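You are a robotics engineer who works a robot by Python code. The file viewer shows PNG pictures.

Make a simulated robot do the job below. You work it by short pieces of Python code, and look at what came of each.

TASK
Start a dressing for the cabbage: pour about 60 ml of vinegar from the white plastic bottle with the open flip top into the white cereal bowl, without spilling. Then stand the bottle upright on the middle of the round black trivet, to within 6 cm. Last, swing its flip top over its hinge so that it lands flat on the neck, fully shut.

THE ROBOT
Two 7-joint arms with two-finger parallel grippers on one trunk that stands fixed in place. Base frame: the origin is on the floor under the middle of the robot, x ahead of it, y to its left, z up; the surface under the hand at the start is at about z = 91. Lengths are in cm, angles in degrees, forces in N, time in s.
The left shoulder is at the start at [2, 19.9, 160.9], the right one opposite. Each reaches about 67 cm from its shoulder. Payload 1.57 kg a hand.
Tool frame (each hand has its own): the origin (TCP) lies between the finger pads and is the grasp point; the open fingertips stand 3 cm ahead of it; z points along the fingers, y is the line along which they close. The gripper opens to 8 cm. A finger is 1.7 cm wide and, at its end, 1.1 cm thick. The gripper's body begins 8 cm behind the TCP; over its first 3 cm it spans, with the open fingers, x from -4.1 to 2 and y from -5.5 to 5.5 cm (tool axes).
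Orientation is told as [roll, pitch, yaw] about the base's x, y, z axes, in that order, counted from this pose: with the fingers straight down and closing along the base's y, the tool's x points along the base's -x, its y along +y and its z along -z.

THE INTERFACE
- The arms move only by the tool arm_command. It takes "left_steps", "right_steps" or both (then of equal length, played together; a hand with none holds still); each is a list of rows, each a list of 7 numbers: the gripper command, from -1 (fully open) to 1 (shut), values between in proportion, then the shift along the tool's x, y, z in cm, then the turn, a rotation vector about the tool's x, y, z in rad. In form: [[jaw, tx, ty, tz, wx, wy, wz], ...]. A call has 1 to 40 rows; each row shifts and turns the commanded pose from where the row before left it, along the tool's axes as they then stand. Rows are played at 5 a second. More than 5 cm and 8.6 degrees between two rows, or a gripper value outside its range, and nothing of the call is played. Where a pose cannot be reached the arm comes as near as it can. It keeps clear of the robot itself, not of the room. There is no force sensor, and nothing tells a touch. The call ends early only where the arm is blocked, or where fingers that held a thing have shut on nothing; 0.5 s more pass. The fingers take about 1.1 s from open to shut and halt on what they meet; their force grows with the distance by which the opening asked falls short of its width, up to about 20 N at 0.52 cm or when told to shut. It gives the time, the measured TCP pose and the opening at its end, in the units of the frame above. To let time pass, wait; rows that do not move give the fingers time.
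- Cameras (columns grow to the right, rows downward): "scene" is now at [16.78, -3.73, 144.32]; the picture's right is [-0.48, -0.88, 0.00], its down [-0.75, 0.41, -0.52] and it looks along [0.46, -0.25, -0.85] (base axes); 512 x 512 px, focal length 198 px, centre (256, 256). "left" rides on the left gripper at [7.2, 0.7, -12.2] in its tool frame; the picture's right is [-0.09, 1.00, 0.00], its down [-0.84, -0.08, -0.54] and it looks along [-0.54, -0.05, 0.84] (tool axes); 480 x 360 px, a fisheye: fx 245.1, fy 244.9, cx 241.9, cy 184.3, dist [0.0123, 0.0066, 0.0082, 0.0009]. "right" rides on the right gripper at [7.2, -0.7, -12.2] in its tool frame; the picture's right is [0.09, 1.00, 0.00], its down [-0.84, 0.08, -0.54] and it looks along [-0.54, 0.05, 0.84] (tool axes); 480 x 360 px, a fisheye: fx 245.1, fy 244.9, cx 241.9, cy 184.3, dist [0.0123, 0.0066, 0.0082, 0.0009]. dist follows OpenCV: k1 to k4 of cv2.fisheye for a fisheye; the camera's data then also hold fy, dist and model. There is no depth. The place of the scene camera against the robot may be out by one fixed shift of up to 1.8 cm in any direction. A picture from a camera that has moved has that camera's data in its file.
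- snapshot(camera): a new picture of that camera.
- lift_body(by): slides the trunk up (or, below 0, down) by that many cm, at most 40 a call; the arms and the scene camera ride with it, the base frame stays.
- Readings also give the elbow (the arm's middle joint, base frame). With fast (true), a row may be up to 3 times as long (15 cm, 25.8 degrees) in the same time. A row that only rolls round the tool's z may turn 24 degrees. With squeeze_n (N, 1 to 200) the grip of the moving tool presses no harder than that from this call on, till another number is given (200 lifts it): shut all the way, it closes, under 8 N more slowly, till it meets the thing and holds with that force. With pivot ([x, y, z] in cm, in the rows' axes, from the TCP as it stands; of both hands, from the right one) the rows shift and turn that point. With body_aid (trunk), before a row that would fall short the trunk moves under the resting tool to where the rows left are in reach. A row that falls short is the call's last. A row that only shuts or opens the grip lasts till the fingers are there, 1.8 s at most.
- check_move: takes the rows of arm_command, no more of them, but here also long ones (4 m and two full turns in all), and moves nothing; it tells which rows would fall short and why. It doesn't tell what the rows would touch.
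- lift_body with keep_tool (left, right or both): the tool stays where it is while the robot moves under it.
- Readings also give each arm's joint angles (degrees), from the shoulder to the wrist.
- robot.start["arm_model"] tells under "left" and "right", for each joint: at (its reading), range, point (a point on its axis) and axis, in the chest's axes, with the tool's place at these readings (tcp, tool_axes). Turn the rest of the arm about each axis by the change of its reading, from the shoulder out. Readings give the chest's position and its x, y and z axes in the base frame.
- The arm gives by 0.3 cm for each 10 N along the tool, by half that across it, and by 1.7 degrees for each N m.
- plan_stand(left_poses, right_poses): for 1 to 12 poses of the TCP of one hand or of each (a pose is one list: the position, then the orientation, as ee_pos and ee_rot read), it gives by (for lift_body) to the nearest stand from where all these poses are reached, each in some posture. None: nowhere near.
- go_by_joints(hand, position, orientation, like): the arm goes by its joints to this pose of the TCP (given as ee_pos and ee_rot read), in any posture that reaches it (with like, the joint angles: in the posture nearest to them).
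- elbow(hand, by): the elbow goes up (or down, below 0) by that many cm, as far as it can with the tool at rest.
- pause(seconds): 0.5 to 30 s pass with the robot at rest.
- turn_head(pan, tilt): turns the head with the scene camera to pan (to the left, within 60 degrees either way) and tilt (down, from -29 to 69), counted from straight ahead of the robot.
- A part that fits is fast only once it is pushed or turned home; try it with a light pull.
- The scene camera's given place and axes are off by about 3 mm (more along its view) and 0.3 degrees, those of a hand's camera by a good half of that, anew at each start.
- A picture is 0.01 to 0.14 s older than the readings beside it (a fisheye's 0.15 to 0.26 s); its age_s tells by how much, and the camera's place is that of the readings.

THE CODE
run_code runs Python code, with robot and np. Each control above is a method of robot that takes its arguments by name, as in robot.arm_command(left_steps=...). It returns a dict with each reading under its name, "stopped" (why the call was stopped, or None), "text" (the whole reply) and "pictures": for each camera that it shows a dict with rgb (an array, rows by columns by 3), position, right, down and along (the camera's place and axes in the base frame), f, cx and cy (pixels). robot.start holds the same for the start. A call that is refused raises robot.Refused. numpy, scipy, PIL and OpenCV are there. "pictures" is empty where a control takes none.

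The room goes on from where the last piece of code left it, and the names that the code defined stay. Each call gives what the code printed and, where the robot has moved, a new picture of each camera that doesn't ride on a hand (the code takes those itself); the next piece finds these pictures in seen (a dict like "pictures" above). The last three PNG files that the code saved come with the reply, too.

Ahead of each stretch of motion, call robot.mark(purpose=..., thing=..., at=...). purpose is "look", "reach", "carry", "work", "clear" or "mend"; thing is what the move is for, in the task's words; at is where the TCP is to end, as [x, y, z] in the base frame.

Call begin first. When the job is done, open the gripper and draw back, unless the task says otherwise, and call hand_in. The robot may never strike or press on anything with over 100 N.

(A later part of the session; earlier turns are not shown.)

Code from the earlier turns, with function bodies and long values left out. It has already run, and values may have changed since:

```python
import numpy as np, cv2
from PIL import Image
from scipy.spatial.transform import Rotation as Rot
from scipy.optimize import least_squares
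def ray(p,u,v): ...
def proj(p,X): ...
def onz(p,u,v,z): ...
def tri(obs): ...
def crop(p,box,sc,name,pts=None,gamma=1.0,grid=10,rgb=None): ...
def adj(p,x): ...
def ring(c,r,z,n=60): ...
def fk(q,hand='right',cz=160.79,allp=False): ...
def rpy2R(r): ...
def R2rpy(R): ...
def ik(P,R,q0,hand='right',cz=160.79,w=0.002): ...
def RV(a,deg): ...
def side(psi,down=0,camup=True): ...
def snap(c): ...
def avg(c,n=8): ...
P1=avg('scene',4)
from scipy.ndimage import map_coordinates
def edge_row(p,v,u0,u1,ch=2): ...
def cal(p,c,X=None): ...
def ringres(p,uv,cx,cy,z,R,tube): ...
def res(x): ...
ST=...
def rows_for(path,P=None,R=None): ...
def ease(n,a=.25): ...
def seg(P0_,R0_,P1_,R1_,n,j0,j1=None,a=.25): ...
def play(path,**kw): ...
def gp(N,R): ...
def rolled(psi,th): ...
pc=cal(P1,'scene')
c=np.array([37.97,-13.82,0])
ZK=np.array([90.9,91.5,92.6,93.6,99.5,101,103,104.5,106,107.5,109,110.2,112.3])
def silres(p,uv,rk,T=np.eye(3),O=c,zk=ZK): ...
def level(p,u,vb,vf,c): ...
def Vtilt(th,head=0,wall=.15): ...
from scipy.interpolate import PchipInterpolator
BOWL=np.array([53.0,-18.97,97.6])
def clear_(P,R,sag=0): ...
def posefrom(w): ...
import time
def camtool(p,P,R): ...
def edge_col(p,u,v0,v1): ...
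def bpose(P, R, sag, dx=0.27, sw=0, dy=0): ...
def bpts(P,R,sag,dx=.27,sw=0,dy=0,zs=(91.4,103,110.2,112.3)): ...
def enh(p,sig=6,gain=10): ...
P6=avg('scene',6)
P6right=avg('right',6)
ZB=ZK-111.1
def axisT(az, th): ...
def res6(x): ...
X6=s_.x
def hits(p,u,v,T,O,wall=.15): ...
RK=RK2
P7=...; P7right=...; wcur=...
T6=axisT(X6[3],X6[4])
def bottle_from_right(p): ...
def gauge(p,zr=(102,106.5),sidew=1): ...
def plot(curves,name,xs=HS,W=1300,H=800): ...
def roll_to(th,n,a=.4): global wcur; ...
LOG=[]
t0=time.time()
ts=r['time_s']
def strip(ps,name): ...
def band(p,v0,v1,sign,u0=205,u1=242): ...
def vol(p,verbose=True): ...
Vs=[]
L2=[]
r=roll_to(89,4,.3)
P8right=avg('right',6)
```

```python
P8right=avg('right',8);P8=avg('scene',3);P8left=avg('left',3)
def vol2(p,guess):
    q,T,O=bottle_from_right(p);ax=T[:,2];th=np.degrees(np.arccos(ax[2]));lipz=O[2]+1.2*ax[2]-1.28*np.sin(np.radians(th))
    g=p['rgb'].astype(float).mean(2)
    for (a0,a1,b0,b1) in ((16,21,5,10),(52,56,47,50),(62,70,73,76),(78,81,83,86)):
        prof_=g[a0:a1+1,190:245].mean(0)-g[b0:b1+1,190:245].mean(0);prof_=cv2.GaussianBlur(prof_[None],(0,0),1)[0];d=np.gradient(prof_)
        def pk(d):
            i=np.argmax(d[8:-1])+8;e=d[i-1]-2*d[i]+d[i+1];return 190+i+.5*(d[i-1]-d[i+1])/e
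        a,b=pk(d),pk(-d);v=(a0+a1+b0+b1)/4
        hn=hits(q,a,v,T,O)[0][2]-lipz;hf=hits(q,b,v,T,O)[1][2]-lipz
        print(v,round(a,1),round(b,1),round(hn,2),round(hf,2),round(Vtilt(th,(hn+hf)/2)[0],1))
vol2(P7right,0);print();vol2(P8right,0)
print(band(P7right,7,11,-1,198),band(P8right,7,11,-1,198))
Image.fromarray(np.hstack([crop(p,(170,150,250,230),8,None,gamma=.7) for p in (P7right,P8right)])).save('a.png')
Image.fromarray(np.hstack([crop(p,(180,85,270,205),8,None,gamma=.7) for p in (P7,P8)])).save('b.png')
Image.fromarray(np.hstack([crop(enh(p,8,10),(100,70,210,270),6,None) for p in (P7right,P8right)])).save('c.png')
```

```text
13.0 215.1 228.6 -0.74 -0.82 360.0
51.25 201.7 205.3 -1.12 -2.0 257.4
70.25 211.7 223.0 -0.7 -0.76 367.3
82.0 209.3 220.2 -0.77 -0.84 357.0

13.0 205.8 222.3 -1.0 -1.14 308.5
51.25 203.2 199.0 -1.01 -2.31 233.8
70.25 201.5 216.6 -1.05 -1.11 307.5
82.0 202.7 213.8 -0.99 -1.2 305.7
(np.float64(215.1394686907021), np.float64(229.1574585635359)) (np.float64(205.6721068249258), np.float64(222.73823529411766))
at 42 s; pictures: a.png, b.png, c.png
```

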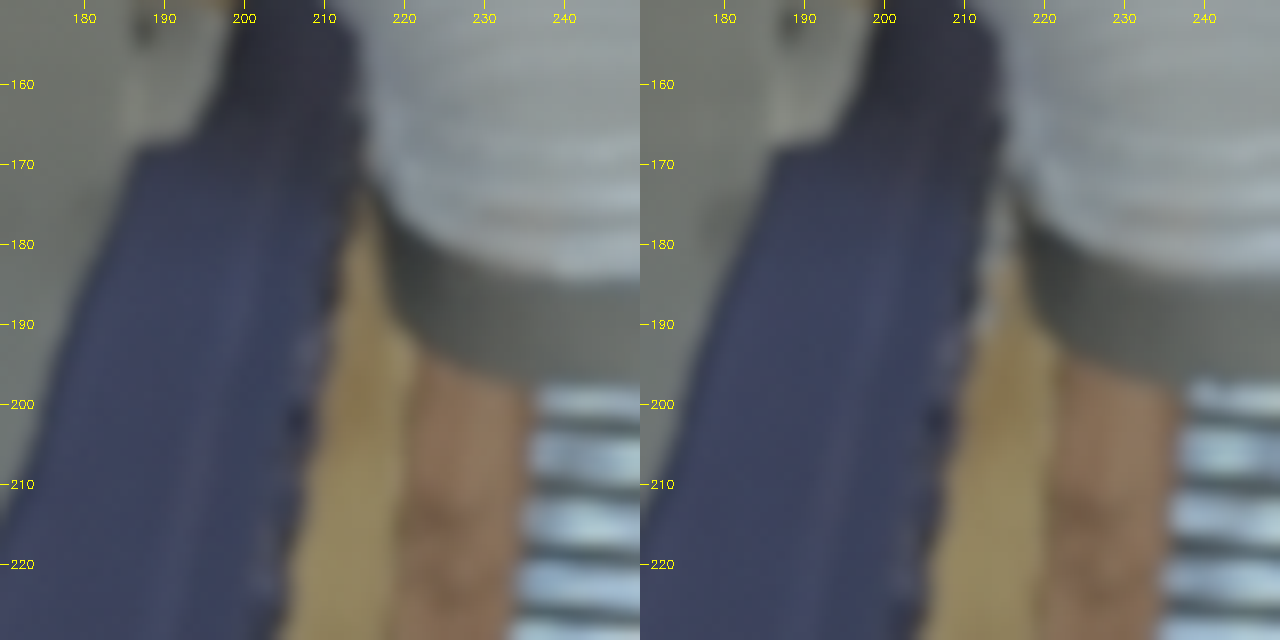

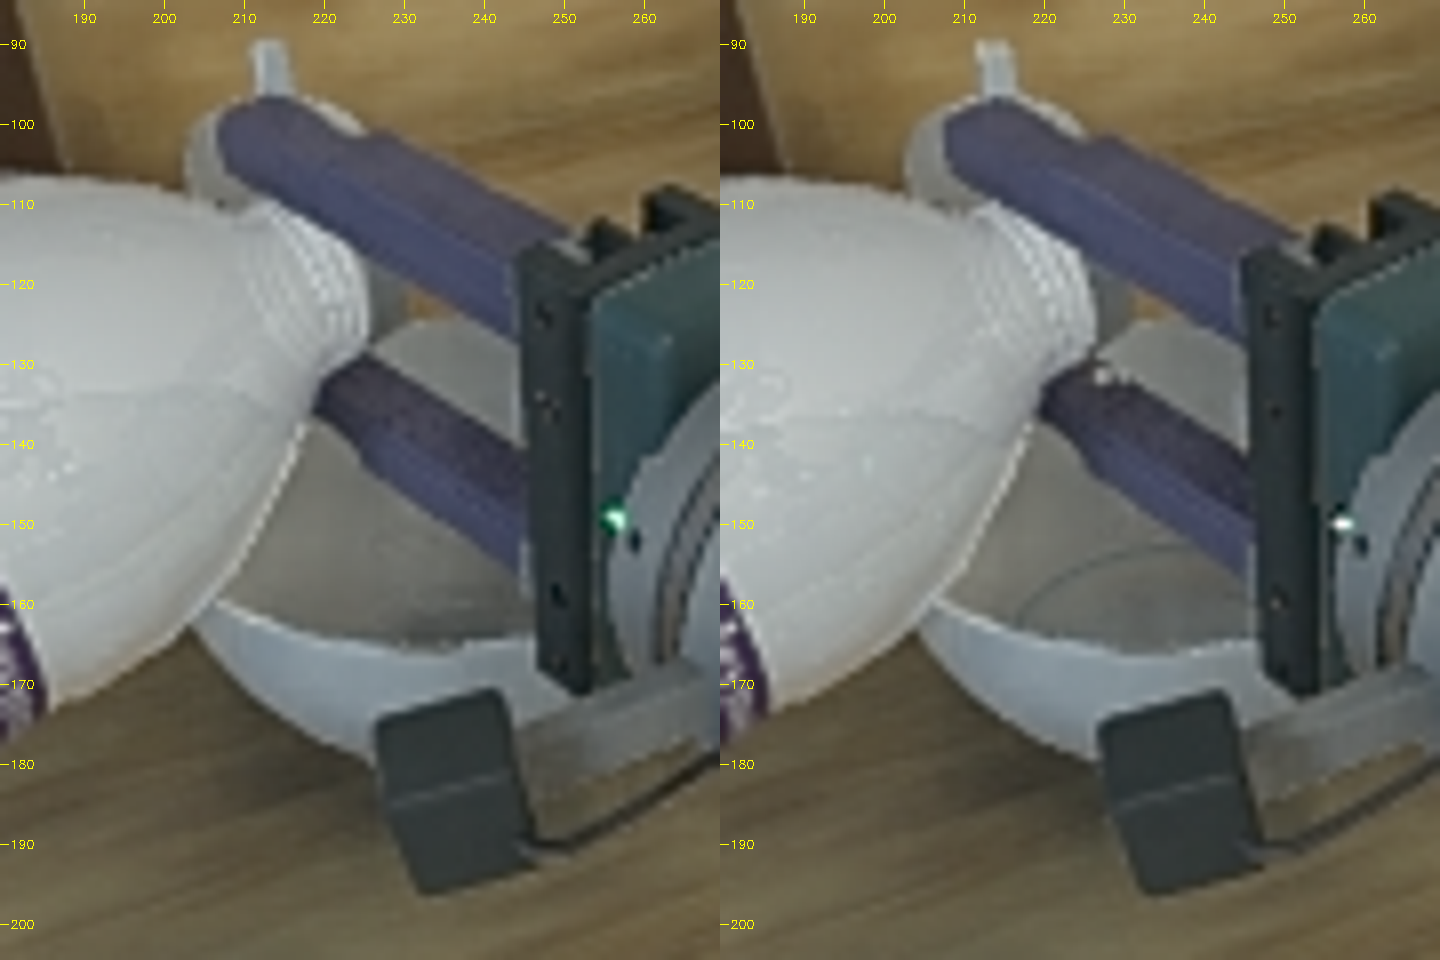

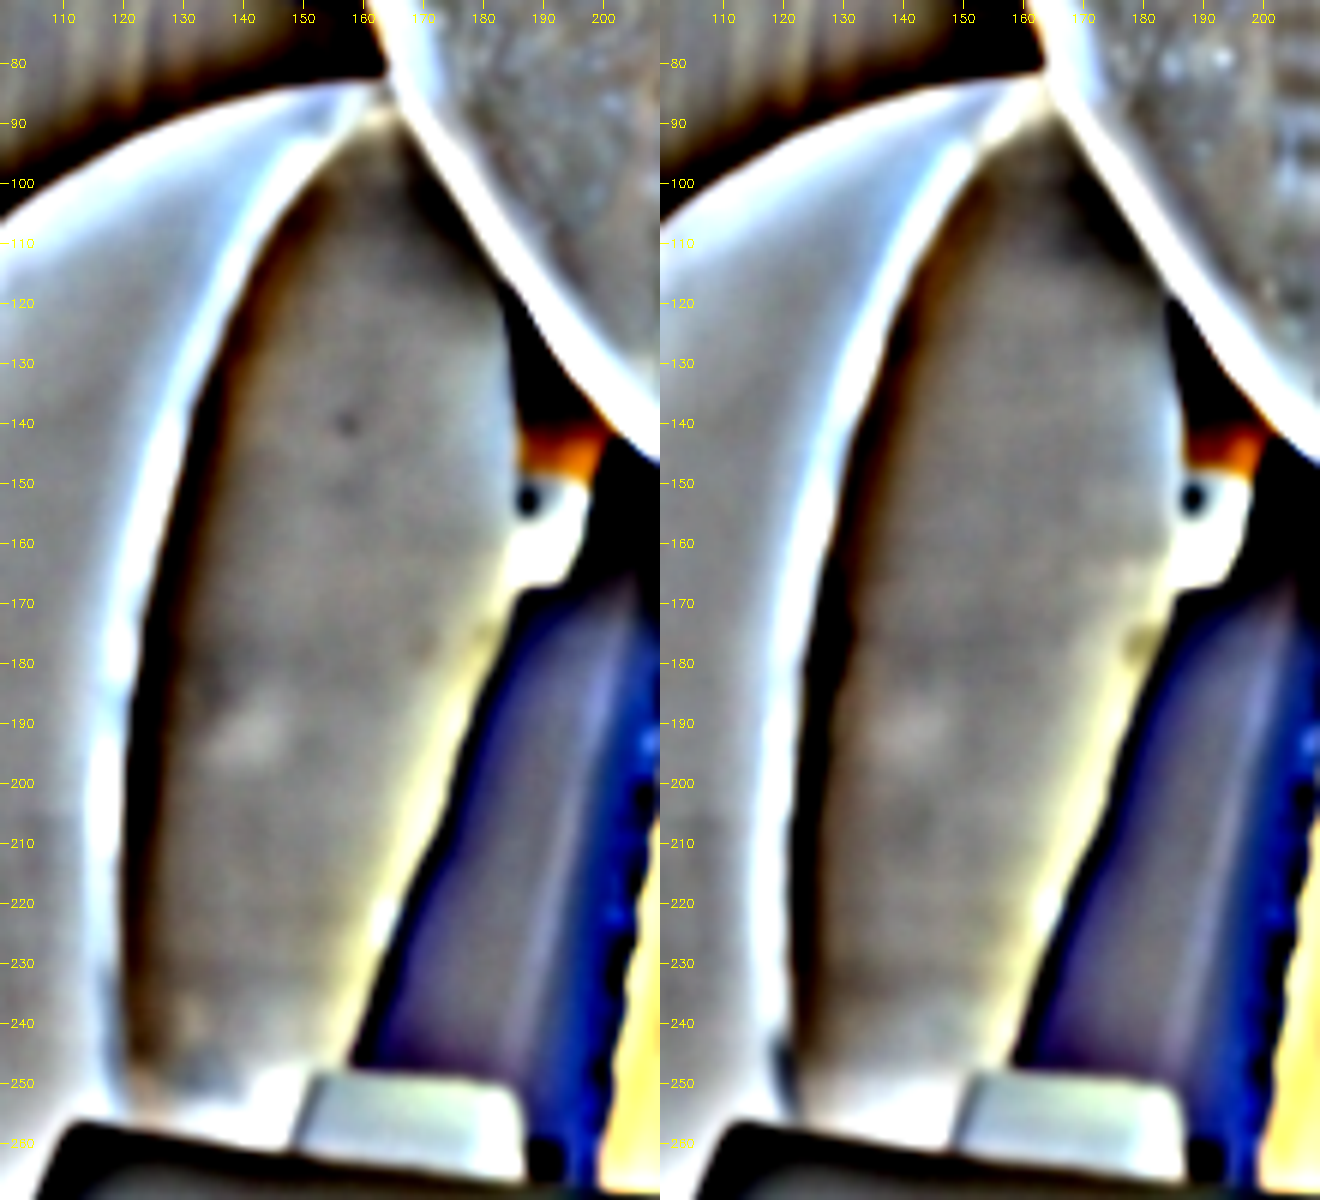

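```python
ps=cal(P8,'scene');g=P8['rgb'].mean(2);pts_=[]
for u,(v0,v1) in {218:(158,164),219:(157,163),221:(155,162),223:(154,160),226:(152,159),229:(151,158),232:(150,157),235:(150,157),237:(151,157)}.items():
    a=g[v0:v1+1,u];i=np.argmin(a[1:-1])+1;e=a[i-1]-2*a[i]+a[i+1];pts_.append((u,v0+i+.5*(a[i-1]-a[i+1])/e))
print(np.array(pts_).T)
# bowl rim in the scene camera alone, at the known rim height
rimuv=np.array([(196.5,146),(217,127.3),(240,166),(272,146),(240,124.3)])
for zr in (97.3,97.6):
    f=least_squares(lambda x:ringres(ps,rimuv,x[0],x[1],zr,x[2],.1),[53,-19,7.3]);print('rim',zr,f.x,f.fun)
    h=least_squares(lambda x:ringres(ps,np.array(pts_),f.x[0],f.x[1],x[0],x[1],0),[93,4.5]);print('pool',h.x,h.fun)
# outer profile from the right camera
q=cal(P6right,'right')
bs=[(155,117.5),(140,119.5),(120,126),(105,135),(92,145),(84,154),(76,170),(71,190),(70,215),(74,232),(82,250),(92,264)]
bz=np.array([91.4,92,92.8,93.8,95,96.3,97.5]);br0=np.array([3.2,4.4,5.3,6.1,6.8,7.2,7.45])
f2=least_squares(lambda x:np.r_[silres(q,bs,x[2:],np.eye(3),np.r_[x[:2],0],bz)/.05,(x[2:]-br0)/.6,(x[:2]-BOWL[:2])/.15],np.r_[BOWL[:2],br0]);print(f2.x)
Image.fromarray(np.hstack([crop(enh(p,4,10),(195,130,265,185),10,None) for p in (P7,P8)])).save('a.png')
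crop(q,(50,100,200,290),6,'b.png',np.vstack([ring(f2.x[:2],r_,z,90) for z,r_ in zip(bz,f2.x[2:])]+[ring(f2.x[:2],3,90.9,90)]),gamma=.7)
```

```text
[[218.   219.   221.   223.   226.   229.   232.   235.   237.  ]
 [160.33 159.34 157.75 156.43 155.1  154.12 153.5  153.15 153.08]]
rim 97.3 [ 53.44 -19.1    7.49] [ 0.22 -0.33 -0.31  0.17 -0.03]
pool [92.46  4.63] [ 0.04 -0.02 -0.06  0.01 -0.03  0.01  0.    0.02  0.01]
rim 97.6 [ 52.94 -18.89   7.39] [ 0.22 -0.33 -0.31  0.17 -0.04]
pool [92.82  4.56] [ 0.04 -0.02 -0.06  0.01 -0.03  0.01  0.    0.02  0.01]
[ 53.11 -18.83   3.17   4.56   5.4    6.16   6.93   7.17   7.67]
at 42 s; pictures: a.png, b.png
```

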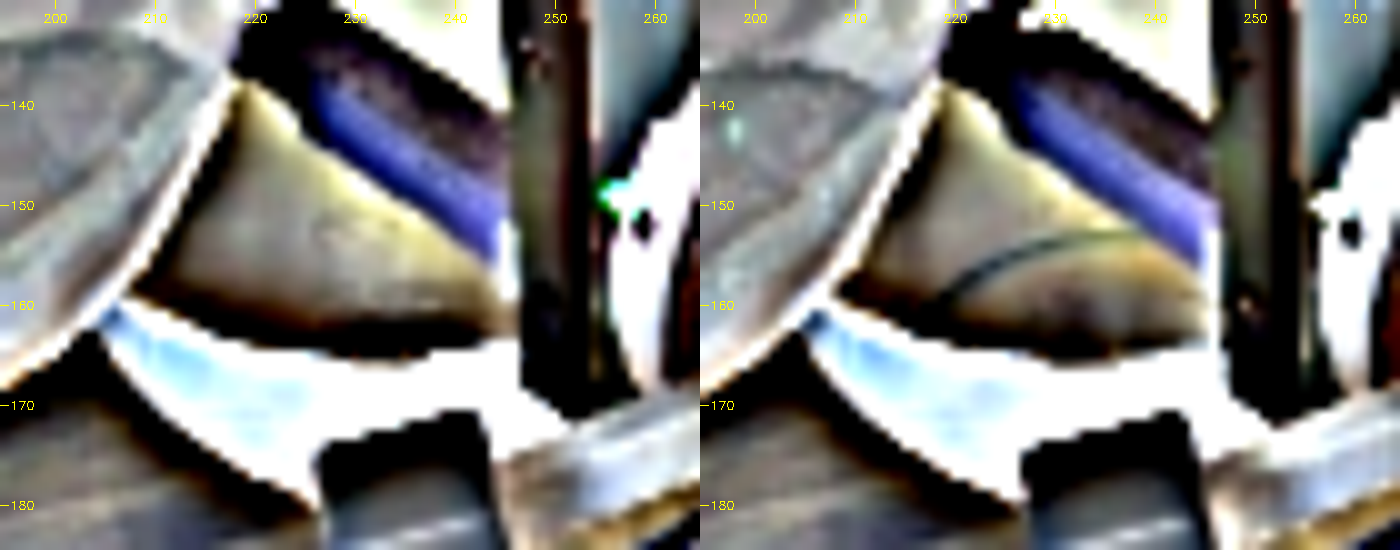

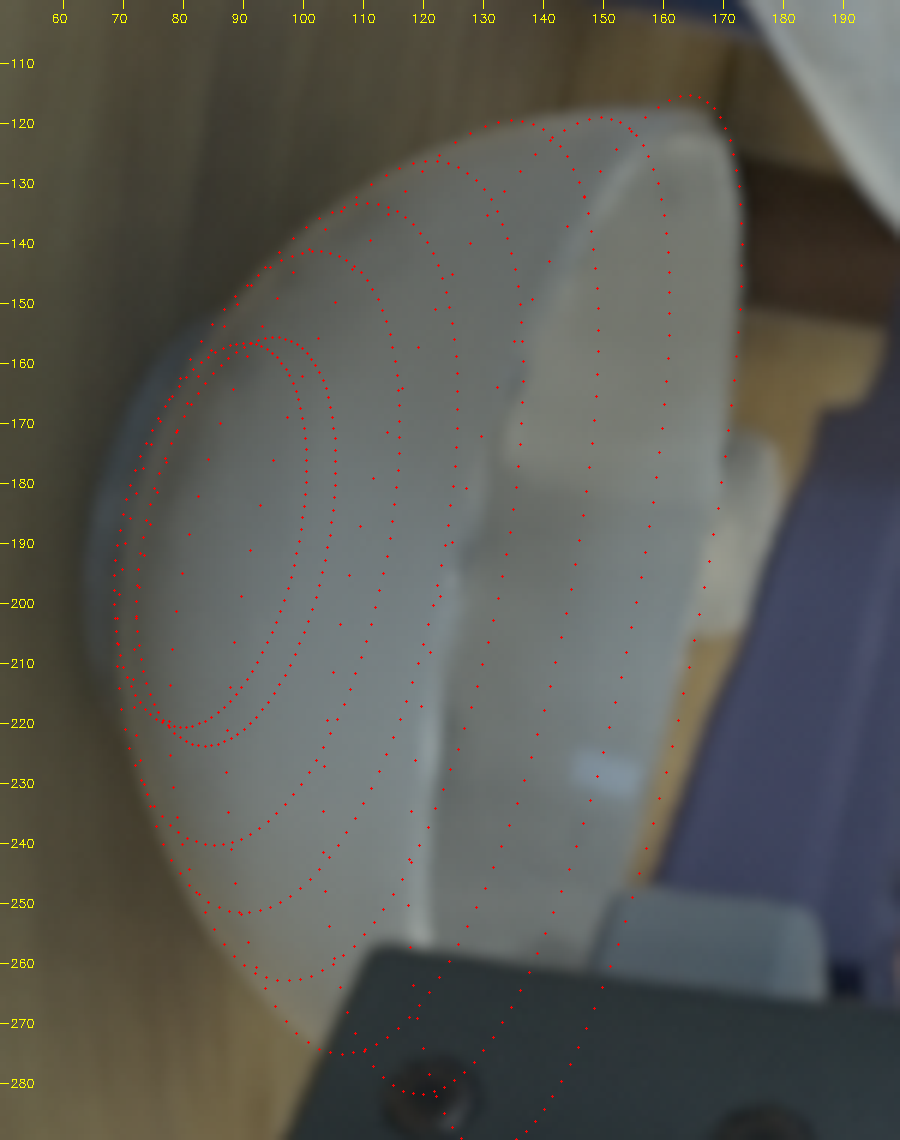

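```python
w1=wcur.copy();w1[4]=97.2
path=[posefrom(wcur+(w1-wcur)*s) for s in ease(6,.4)]+[posefrom(w1)]*2+[posefrom(w1+(wcur-w1)*s) for s in ease(4,.3)]
r=play(path)
time.sleep(2)
P9=avg('scene',3);P9right=avg('right',8)
vol2(P9right,0);print(band(P9right,7,11,-1,195))
g=P9['rgb'].mean(2);pts9=[]
for u,(v0,v1) in {218:(157,164),219:(156,163),221:(154,162),223:(153,160),226:(152,159),229:(151,158),232:(150,157),235:(150,157)}.items():
    a=g[v0:v1+1,u];i=np.argmin(a[1:-1])+1;e=a[i-1]-2*a[i]+a[i+1];pts9.append((u,v0+i+.5*(a[i-1]-a[i+1])/e))
print(np.array(pts9).T)
h=least_squares(lambda x:ringres(ps,np.array(pts9),f.x[0],f.x[1],x[0],x[1],0),[93,4.5]);print('pool',h.x,h.fun)
strip([P7right,P8right,P9right],'a.png')
Image.fromarray(np.hstack([crop(p,(180,85,270,205),8,None,gamma=.7) for p in (P8,P9)])).save('b.png')
```

```text
t 44.5 stopped None pos [ 51.7  -16.37 102.77] err [ 0.06  0.01 -0.13] roterr [ 0.1 -0.1  0.3] grip 3.21 q [ 21.4  -2.4  11.2  40.9 136.6 -33.7 -59.3] cz 136.95
13.0 205.2 221.5 -1.05 -1.21 304.3
51.25 236.0 198.6 0.15 -2.34 308.8
70.25 200.0 215.9 -1.12 -1.17 301.8
82.0 203.1 212.7 -0.99 -1.27 303.8
(np.float64(204.70098039215688), np.float64(221.87333333333333))
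[[218.   219.   221.   223.   226.   229.   232.   235.  ]
 [159.17 158.21 156.74 155.34 154.18 153.18 152.81 152.29]]
pool [92.97  4.65] [ 0.   -0.01 -0.07  0.13 -0.01  0.07 -0.15  0.04]
at 46 s; pictures: scene, a.png, b.png
```

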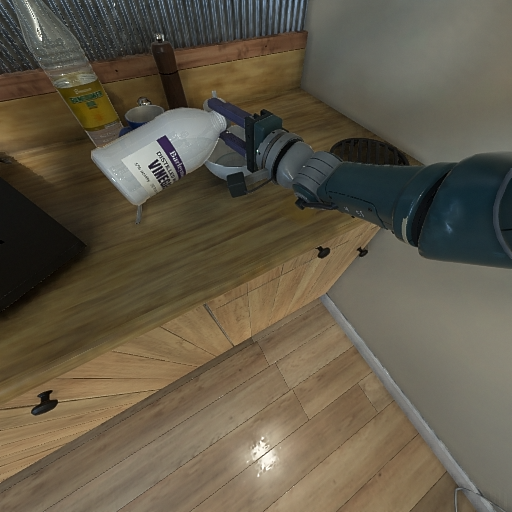

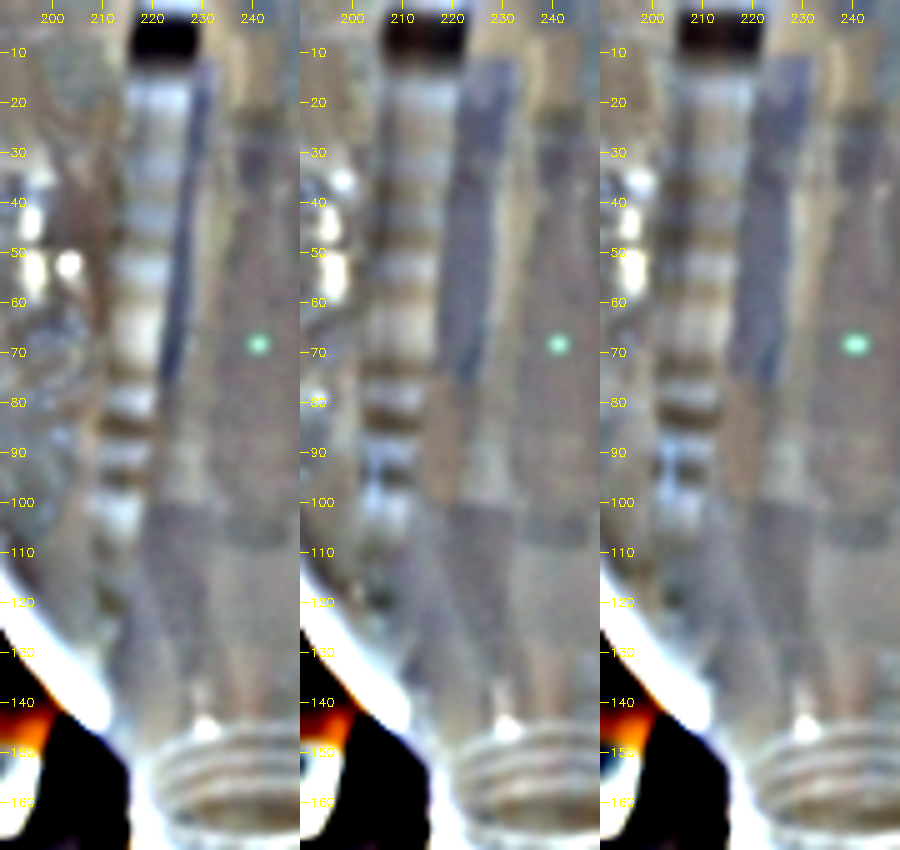

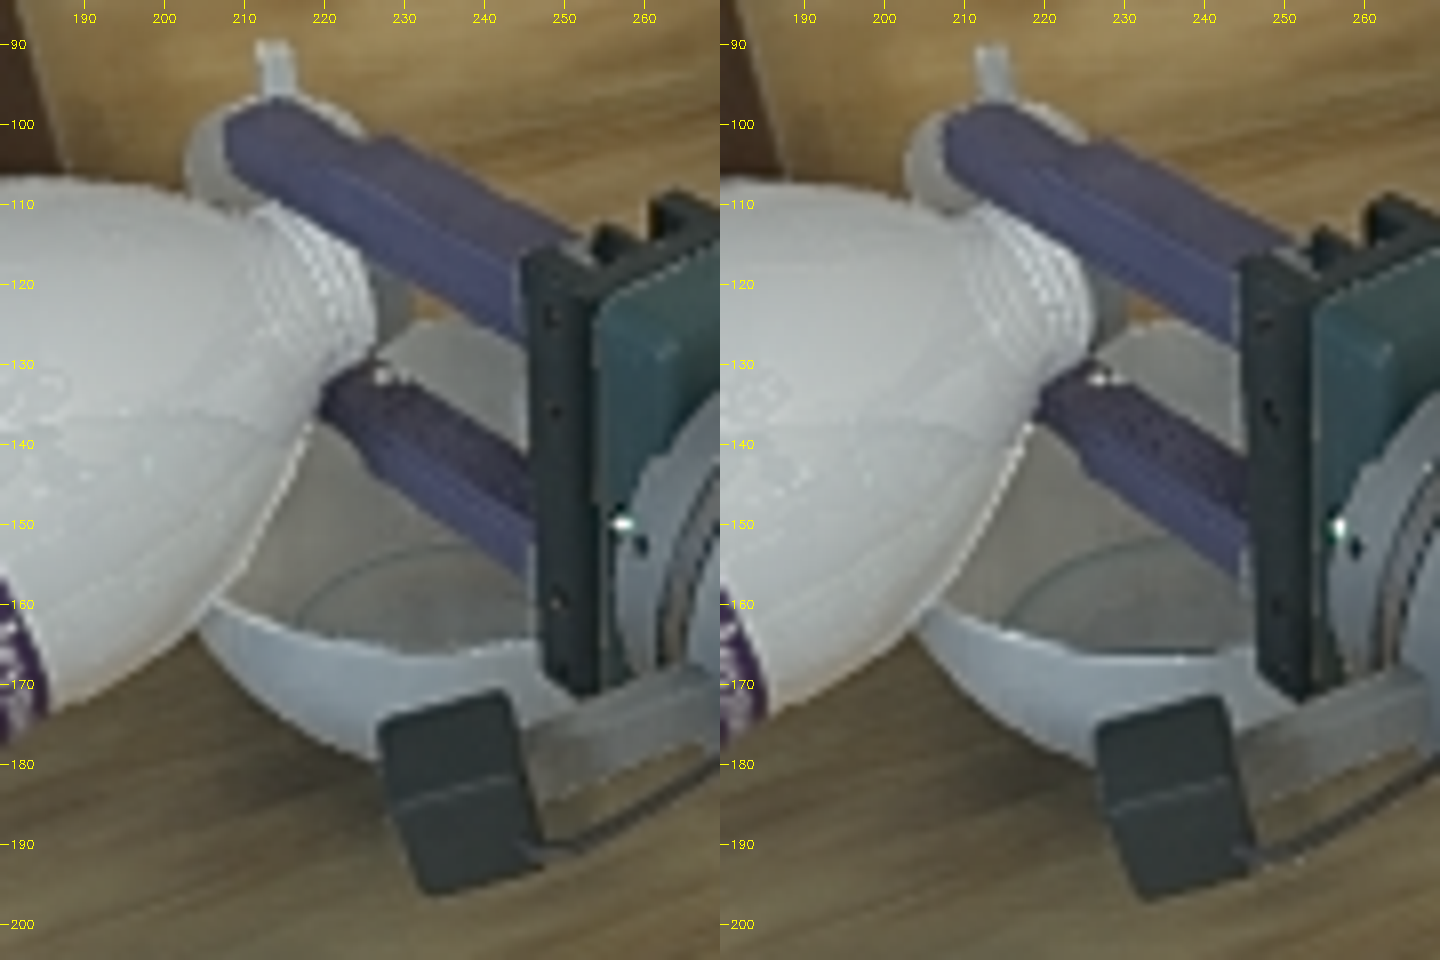

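```python
W=np.array([[0,*wcur],[.22,50.5,-16.3,109.5,12,68],[.47,45.5,-19.5,117,9,36],[.7,42,-30,118.3,4,11],[.9,41.2,-44,116.2,0,6],[1,41.1,-47,114.6,0,6]])
sp4=PchipInterpolator(W[:,0],W[:,1:])
for s in np.linspace(0,1,16):
    j,P,R=posefrom(sp4(s));print(round(s,2),sp4(s),clear_(P,R,6))
path=[posefrom(sp4(s)) for s in ease(32,.2)]
extra=[(-1,)+posefrom([41.1,-47,113.2,a,0])[1:] for a in (0,-25,-50,-72)]
ck=robot.check_move(right_steps=rows_for(path+extra))['text'];print(ck)
if 'every row' in ck and min(clear_(P,R,6)[0] for j,P,R in path)>=.8:
    robot.mark(purpose='carry',thing='white plastic bottle',at=[40.3,-47,113.2])
    r=play(path);wcur=sp4(1)
    time.sleep(1)
    PA=avg('scene',3);PAright=avg('right',3);PAleft=avg('left',3)
    q,T,O=bottle_from_right(PAright);print(T[:,2],O)
    def bp(T,O,zs=(91.4,103,110.2,112.3)): return np.vstack([ring([0,0],np.interp(z,ZK,RK),z-111.1) for z in zs])@T.T+O
    pts=np.vstack([bp(T,O),ring([41.46,-47.42],8.6,92.45)])
    crop(cal(PA,'scene'),(310,10,490,200),6,'a.png',pts,gamma=.8)
    crop(q,(100,0,400,280),4,'b.png',pts,gamma=.8)
    crop(cal(PAleft,'left'),(0,60,210,230),6,'c.png',pts,gamma=.7)
```

```text
0.0 [ 52.4 -16.2 102.9  13.   89. ] (np.float64(0.8), np.float64(5.1))
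0.07 [ 52.04 -16.21 104.9   12.84  83.32] (np.float64(1.9), np.float64(5.2))
0.13 [ 51.46 -16.24 106.9   12.53  77.02] (np.float64(3.0), np.float64(5.3))
0.2 [ 50.74 -16.28 108.9   12.13  70.16] (np.float64(4.0), np.float64(5.3))
0.27 [ 49.8  -16.48 111.05  11.63  62.54] (np.float64(4.7), np.float64(5.5))
0.33 [ 48.43 -17.14 113.48  10.92  53.84] (np.float64(4.8), np.float64(5.9))
0.4 [ 46.91 -18.17 115.65  10.05  44.84] (np.float64(3.7), np.float64(6.3))
0.47 [ 45.56 -19.43 116.97   9.05  36.39] (np.float64(1.6), np.float64(6.4))
0.53 [ 44.36 -21.42 117.55   7.82  27.96] (np.float64(0.1), np.float64(6.2))
0.6 [ 43.19 -24.49 118.01   6.3   19.46] (np.float64(0.2), np.float64(6.3))
0.67 [ 42.28 -28.13 118.26   4.73  12.91] (np.float64(1.6), np.float64(6.6))
0.73 [ 41.8  -32.14 118.2    3.22   9.7 ] (np.float64(4.7), np.float64(6.7))
0.8 [ 41.48 -37.38 117.57   1.48   7.5 ] (np.float64(9.4), np.float64(6.2))
0.87 [ 41.27 -42.29 116.66   0.2    6.18] (np.float64(14.2), np.float64(5.3))
0.93 [ 41.15 -45.25 115.73   0.     6.  ] (np.float64(17.0), np.float64(4.4))
1.0 [ 41.1 -47.  114.6   0.    6. ] (np.float64(18.7), np.float64(3.3))
every row is in reach
at 46 s; pictures: scene
```

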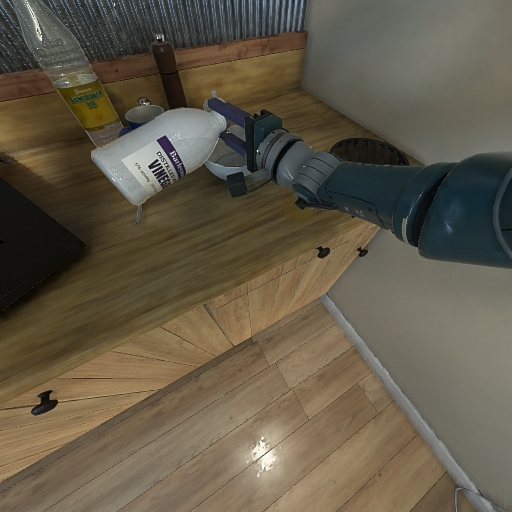

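```python
W=np.array([[0,*wcur],[.22,50.3,-16.3,110.5,12,68],[.47,45,-19.5,119.8,9,36],[.7,41.8,-30,120.8,4,11],[.9,41.2,-44,116.8,0,6],[1,41.1,-47,114.6,0,6]])
sp4=PchipInterpolator(W[:,0],W[:,1:])
path=[posefrom(sp4(s)) for s in ease(32,.2)]
cl=np.array([clear_(P,R,6)[0] for j,P,R in path]);print(cl)
ck=robot.check_move(right_steps=rows_for(path+extra))['text'];print(ck)
def bp(T,O,zs=(91.4,103,110.2,112.3)): return np.vstack([ring([0,0],np.interp(z,ZK,RK),z-111.1) for z in zs])@T.T+O
if 'every row' in ck and cl[8:].min()>=2:
    robot.mark(purpose='carry',thing='white plastic bottle',at=[40.3,-47,113.2])
    r=play(path);wcur=sp4(1)
    time.sleep(1)
    PA=avg('scene',3);PAright=avg('right',3);PAleft=avg('left',3)
    q,T,O=bottle_from_right(PAright);print(T[:,2],O)
    pts=np.vstack([bp(T,O),ring([41.46,-47.42],8.6,92.45)])
    crop(cal(PA,'scene'),(310,10,490,200),6,'a.png',pts,gamma=.8)
    crop(q,(100,0,400,280),4,'b.png',pts,gamma=.8)
    crop(cal(PAleft,'left'),(0,60,210,230),6,'c.png',pts,gamma=.7)
```

```text
[ 0.8  1.   1.4  1.8  2.4  3.1  3.8  4.6  5.3  5.9  6.3  6.3  5.8  4.8  3.9  3.1  2.6  2.6  2.9  3.5  4.4  5.9  8.  10.6 13.3 15.4 16.7 17.6 18.1
 18.5 18.7 18.7]
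every row is in reach
t 52.8 stopped None pos [ 40.5  -47.09 114.52] err [ 0.18 -0.09 -0.08] roterr [ 0.19 -0.1   0.4 ] grip 3.16 q [-12.7  71.9 -21.4  77.4  66.   37.2  15.4] cz 136.81
[ 0.01 -0.01  1.  ] [ 41.41 -47.22 114.45]
at 53 s; pictures: scene, a.png, b.png, c.png
```

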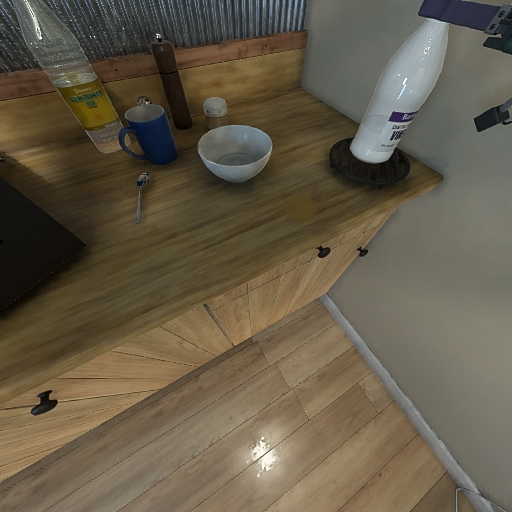

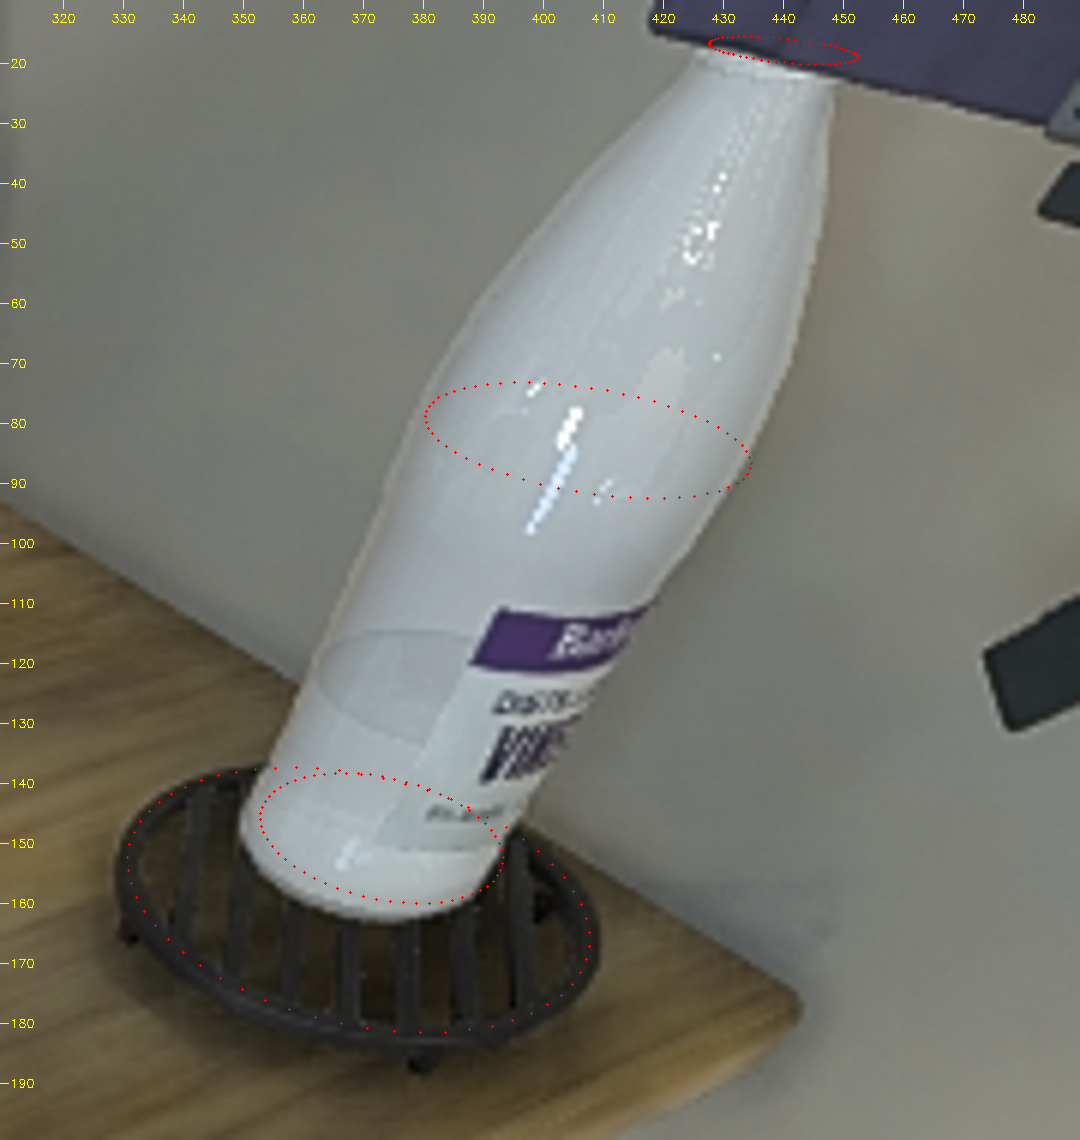

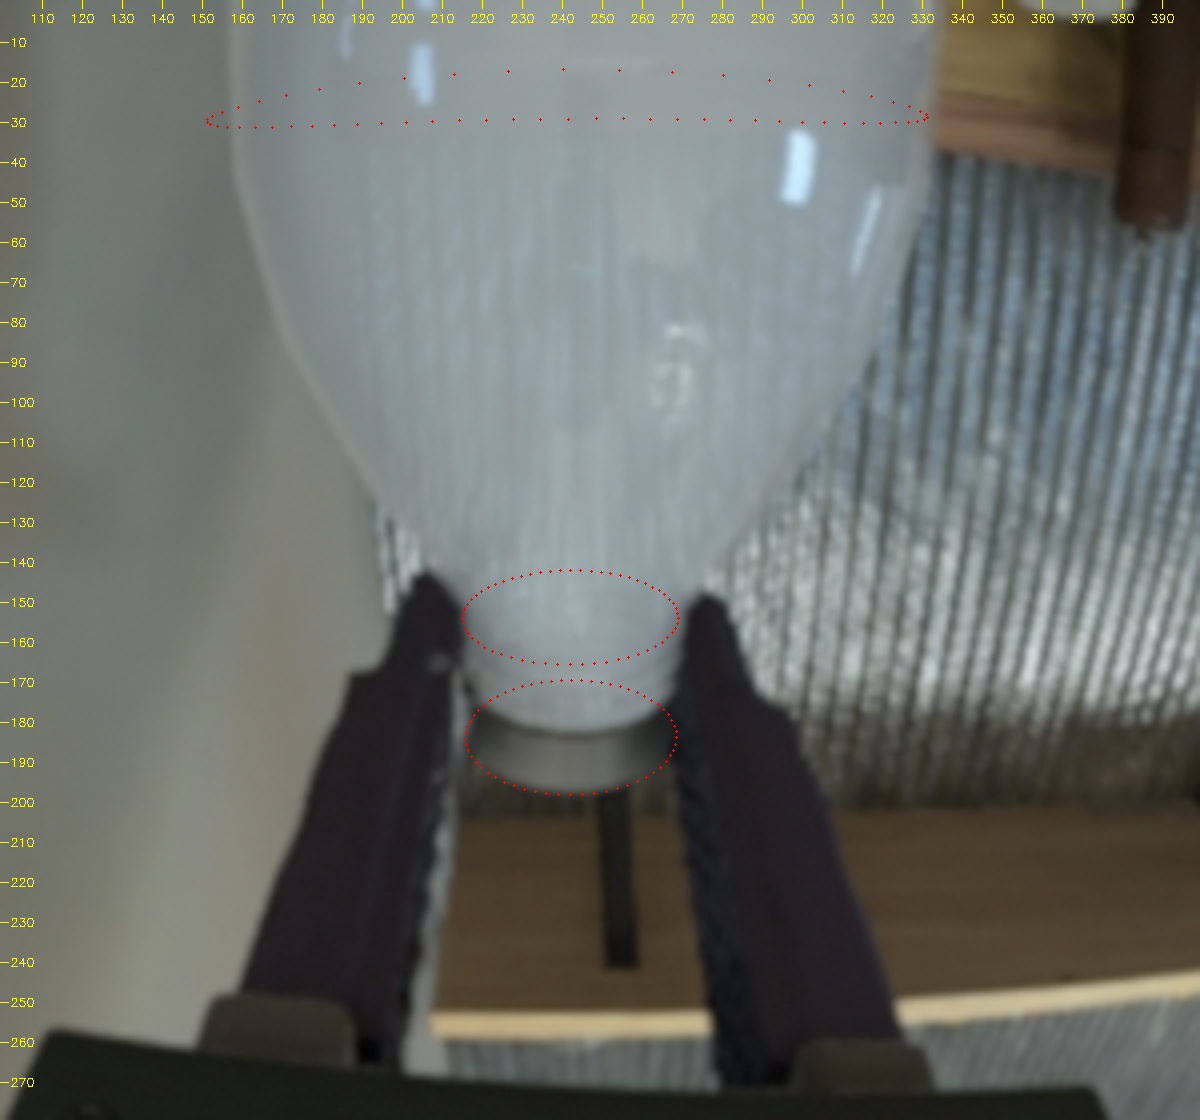

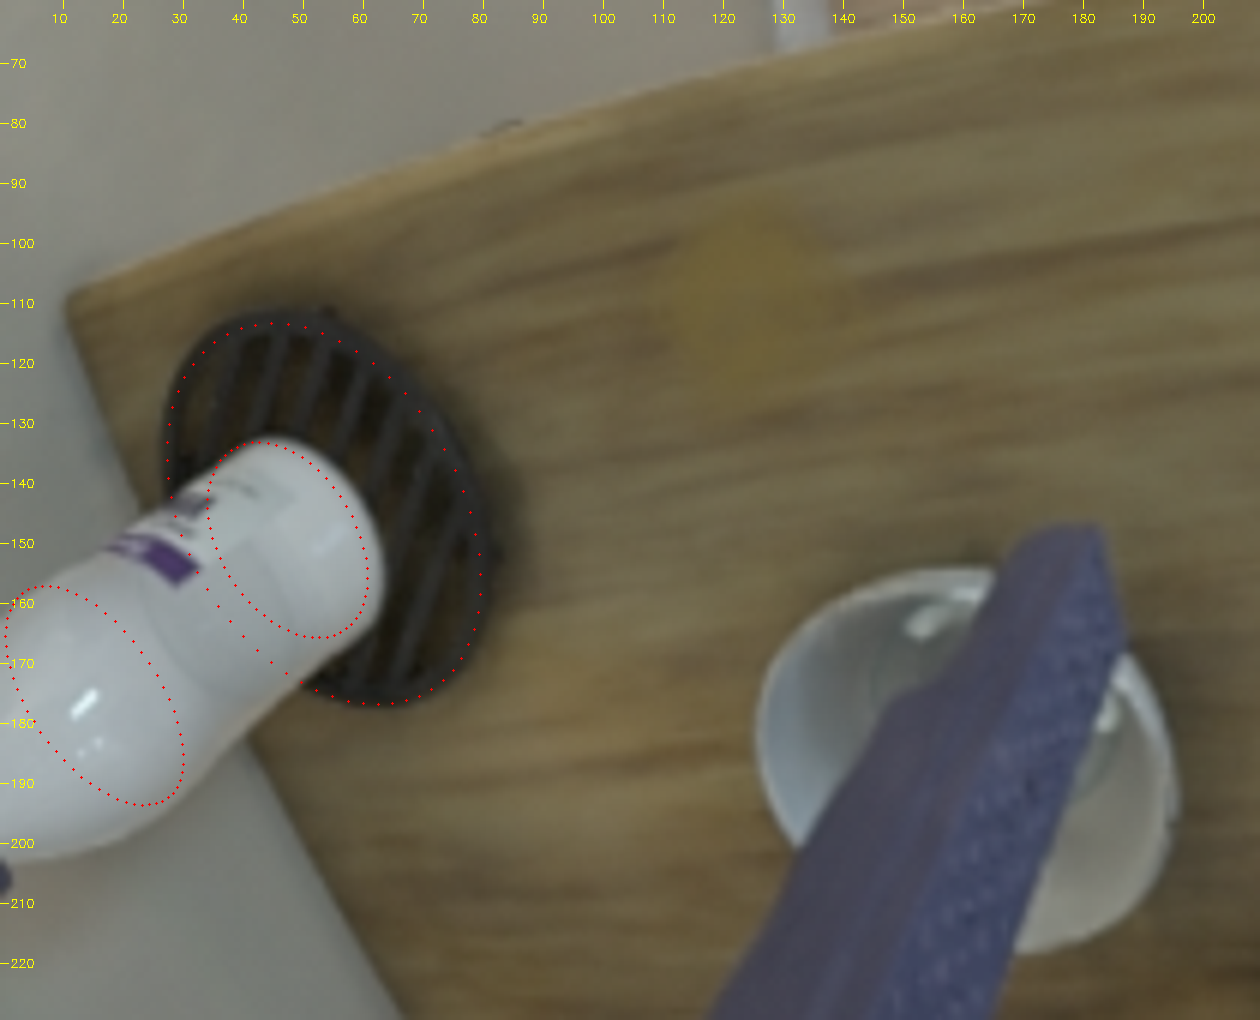

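```python
robot.mark(purpose='look',thing='flip top and trivet',at=ST['P'].tolist())
r=robot.turn_head(pan=-50,tilt=36);print(r['head pan, tilt'])
PB=avg('scene',4);PBright=avg('right',3)
ps=cal(PB,'scene');print({k:v for k,v in PB.items() if k!='rgb'})
uv=proj(ps,np.array([[41.4,-47.2,104]]))[0];print(uv)
x0,y0=int(uv[0]-60),int(uv[1]-85)
crop(ps,(x0,y0,x0+130,y0+160),8,'a.png',pts,gamma=.8)
```

```text
[-49.9, 36.1]
{'position': array([ 16.53,  -7.78, 123.85]), 'right': array([-0.77, -0.64,  0.  ]), 'down': array([-0.38,  0.45, -0.81]), 'along': array([ 0.52, -0.62, -0.59]), 'f': 198.3, 'cx': 256.0, 'cy': 256.0, 'age_s': 0.031}
[278.73 207.91]
at 54 s; pictures: scene, a.png
```

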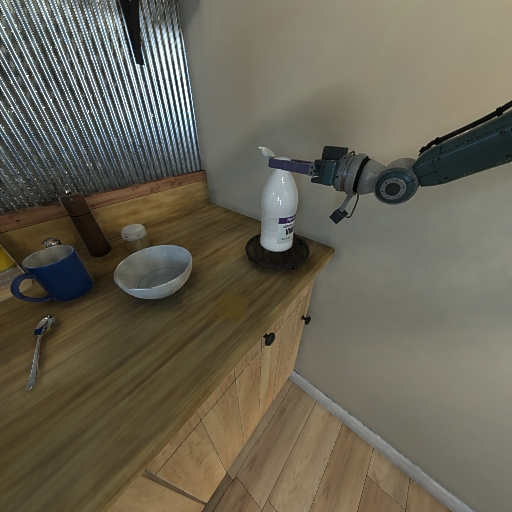

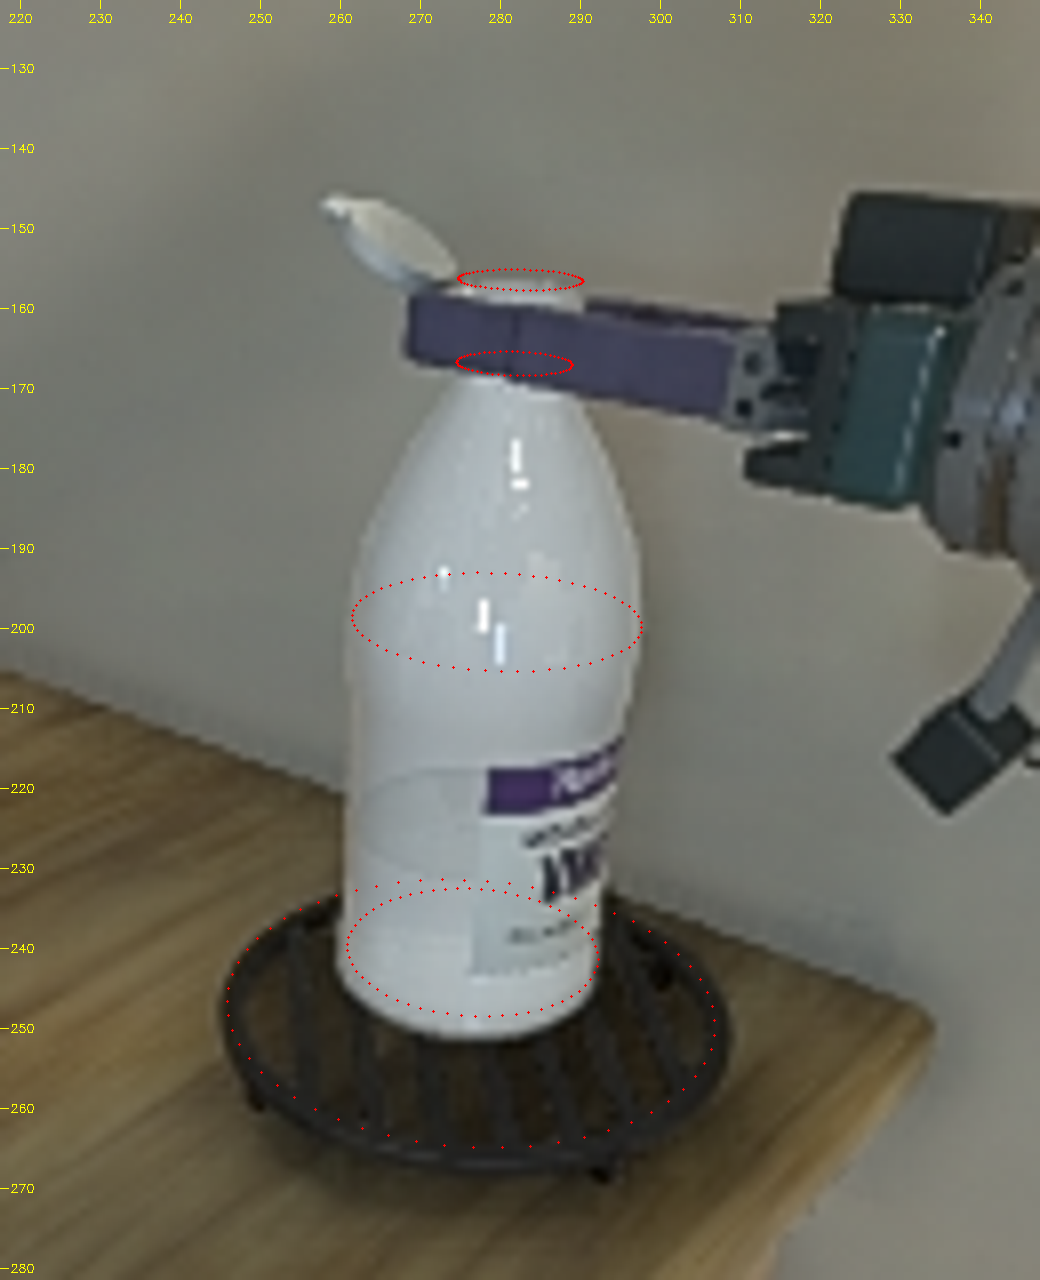

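```python
def autosil(p,T,O,zs,win=4):
    ax=T[:,2];out=[]
    zz=np.linspace(ZK[0],ZK[-1],120)
    X=np.vstack([ring([0,0],np.interp(z,ZK,RK),z-111.1,120) for z in zz])@T.T+O
    uv=proj(p,X);hull=cv2.convexHull(uv.astype(np.float32),returnPoints=False)[:,0];H=uv[hull];cen=H.mean(0);g=p['rgb'][:,:,2].astype(float)
    for i in range(0,len(H),2):
        z=zz[hull[i]//120]
        if not zs[0]<=z<=zs[1]: continue
        t=H[(i+1)%len(H)]-H[i-1];n=np.array([t[1],-t[0]]);n/=np.linalg.norm(n);n*=np.sign(n@(H[i]-cen))
        s=np.arange(-win,win+.01,.25);Q=H[i]+s[:,None]*n
        if Q.min()<1 or Q[:,0].max()>g.shape[1]-2 or Q[:,1].max()>g.shape[0]-2: continue
        a=map_coordinates(cv2.GaussianBlur(g,(0,0),.7),[Q[:,1],Q[:,0]],order=3);d=-np.gradient(a);k=np.argmax(d)
        if d[k]>1.5: out.append(Q[k])
    return out
q,T,O=bottle_from_right(PAright);pa=cal(PA,'scene');pl=cal(PAleft,'left')
sa=autosil(pa,T,O,(90,108));sl=autosil(pl,T,O,(90,106));sb=autosil(ps,T,O,(90,108))
sr=[(156,15),(157.5,42),(165,74),(175,96),(190,120),(334.5,15),(333,35),(328,58),(319,82),(305,106),(290,128),(243,197.7)]
def Tn(x): return Rot.from_rotvec(np.radians([x[3],x[4],0])).as_matrix()
def resA(x):
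    return np.r_[(silres(adj(pa,x[5:8]),sa,RK,Tn(x),x[:3],ZB)-.04)/.08,(silres(adj(pl,x[8:11]),sl,RK,Tn(x),x[:3],ZB)-.04)/.1,(silres(adj(ps,x[11:14]),sb,RK,Tn(x),x[:3],ZB)-.04)/.1,silres(q,sr,RK,Tn(x),x[:3],ZB)/.04,x[5:]/.2]
fa=least_squares(resA,np.r_[O,0,0,np.zeros(9)],loss='soft_l1');XA=fa.x;print(XA,np.std(fa.fun),len(sa),len(sl),len(sb))
TA,OA=Tn(XA),XA[:3]
p_=adj(pa,XA[5:8])
def loc(X): return ((X-OA)@TA)[2]+111.1
g=PA['rgb'].mean(2)
lv=[(u,edge_col(PA,u,110,119)) for u in(374,378,382,386)];lf=[(u,edge_col(PA,u,126,136)) for u in(372,376)];print(lv,lf)
print('far',[hits(p_,u,v,TA,OA)[1][2]-OA[2]+111.1 for u,v in lv],'near',[hits(p_,u,v,TA,OA)[0][2]-OA[2]+111.1 for u,v in lf])
p1=adj(pc,X6[24:27]);O1=c+[0,0,111.1]
print('start far',hits(p1,247,edge_col(P1,247,177,185),np.eye(3),O1)[1][2],'near',hits(p1,247,edge_col(P1,247,212,219),np.eye(3),O1)[0][2])
print('label corner now',loc(hits(p_,392.8,110.6,TA,OA,0)[0]),'P6',((hits(cal(P6,'scene'),159.2,162,T6,X6[:3],0)[0]-X6[:3])@T6)[2]+111.1)
print('base z',OA[2]-20.2)
```

```text
[ 41.52 -47.31 114.38   2.32   0.42  -0.09  -0.02   0.25  -0.05  -0.08   0.08   0.12   0.13   0.32] 0.8609936119509154 42 37 44
[(374, np.float64(114.85145109122158)), (378, np.float64(114.65001521795493)), (382, np.float64(114.5548173776956)), (386, np.float64(115.64176112483761))] [(372, np.float64(131.318972054227)), (376, np.float64(132.75923181334605))]
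far [np.float64(96.62785256946117), np.float64(96.6546790346873), np.float64(96.73120370957744), np.float64(96.66368869482943)] near [np.float64(96.63342135489314), np.float64(96.65014820488997)]
start far 97.90310608970444 near 97.877880108569
label corner now 100.41752365821955 P6 100.4565219552645
base z 94.18350093701339
at 54 s; pictures: none, as the robot has not moved
```

```python
w1=np.array([41.1,-47,112.8,0,3.8])
path=[posefrom(wcur+(w1-wcur)*s) for s in ease(7,.45)]
robot.mark(purpose='carry',thing='white plastic bottle',at=path[-1][1].tolist())
r=play(path);wcur=w1
PC=avg('scene',3);PCright=avg('right',3)
print([edge_col(p,243,176,190) for p in (PBright,PCright)],[edge_col(p,276,245,262) for p in (PB,PC)])
pts=np.vstack([bp(np.eye(3),np.array([41.5,-47.3,112.7])),ring([41.46,-47.42],8.6,92.45)])
crop(adj(cal(PC,'scene'),XA[11:14]),(x0,y0,x0+130,y0+160),8,'a.png',pts,gamma=.8)
crop(cal(PCright,'right'),(100,0,400,280),4,'b.png',pts,gamma=.8)
```

```text
t 55.7 stopped None pos [ 40.67 -47.15 113.45] err [ 0.35 -0.15  0.65] roterr [-0.23 -0.83  0.21] grip 3.18 q [ -8.2  68.6 -24.7  72.4  60.   38.9  17. ] cz 136.83
[np.float64(182.24920917563986), np.float64(182.49365778287438)] [np.float64(251.07390075330565), np.float64(254.34813300742238)]
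at 56 s; pictures: scene, a.png, b.png
```

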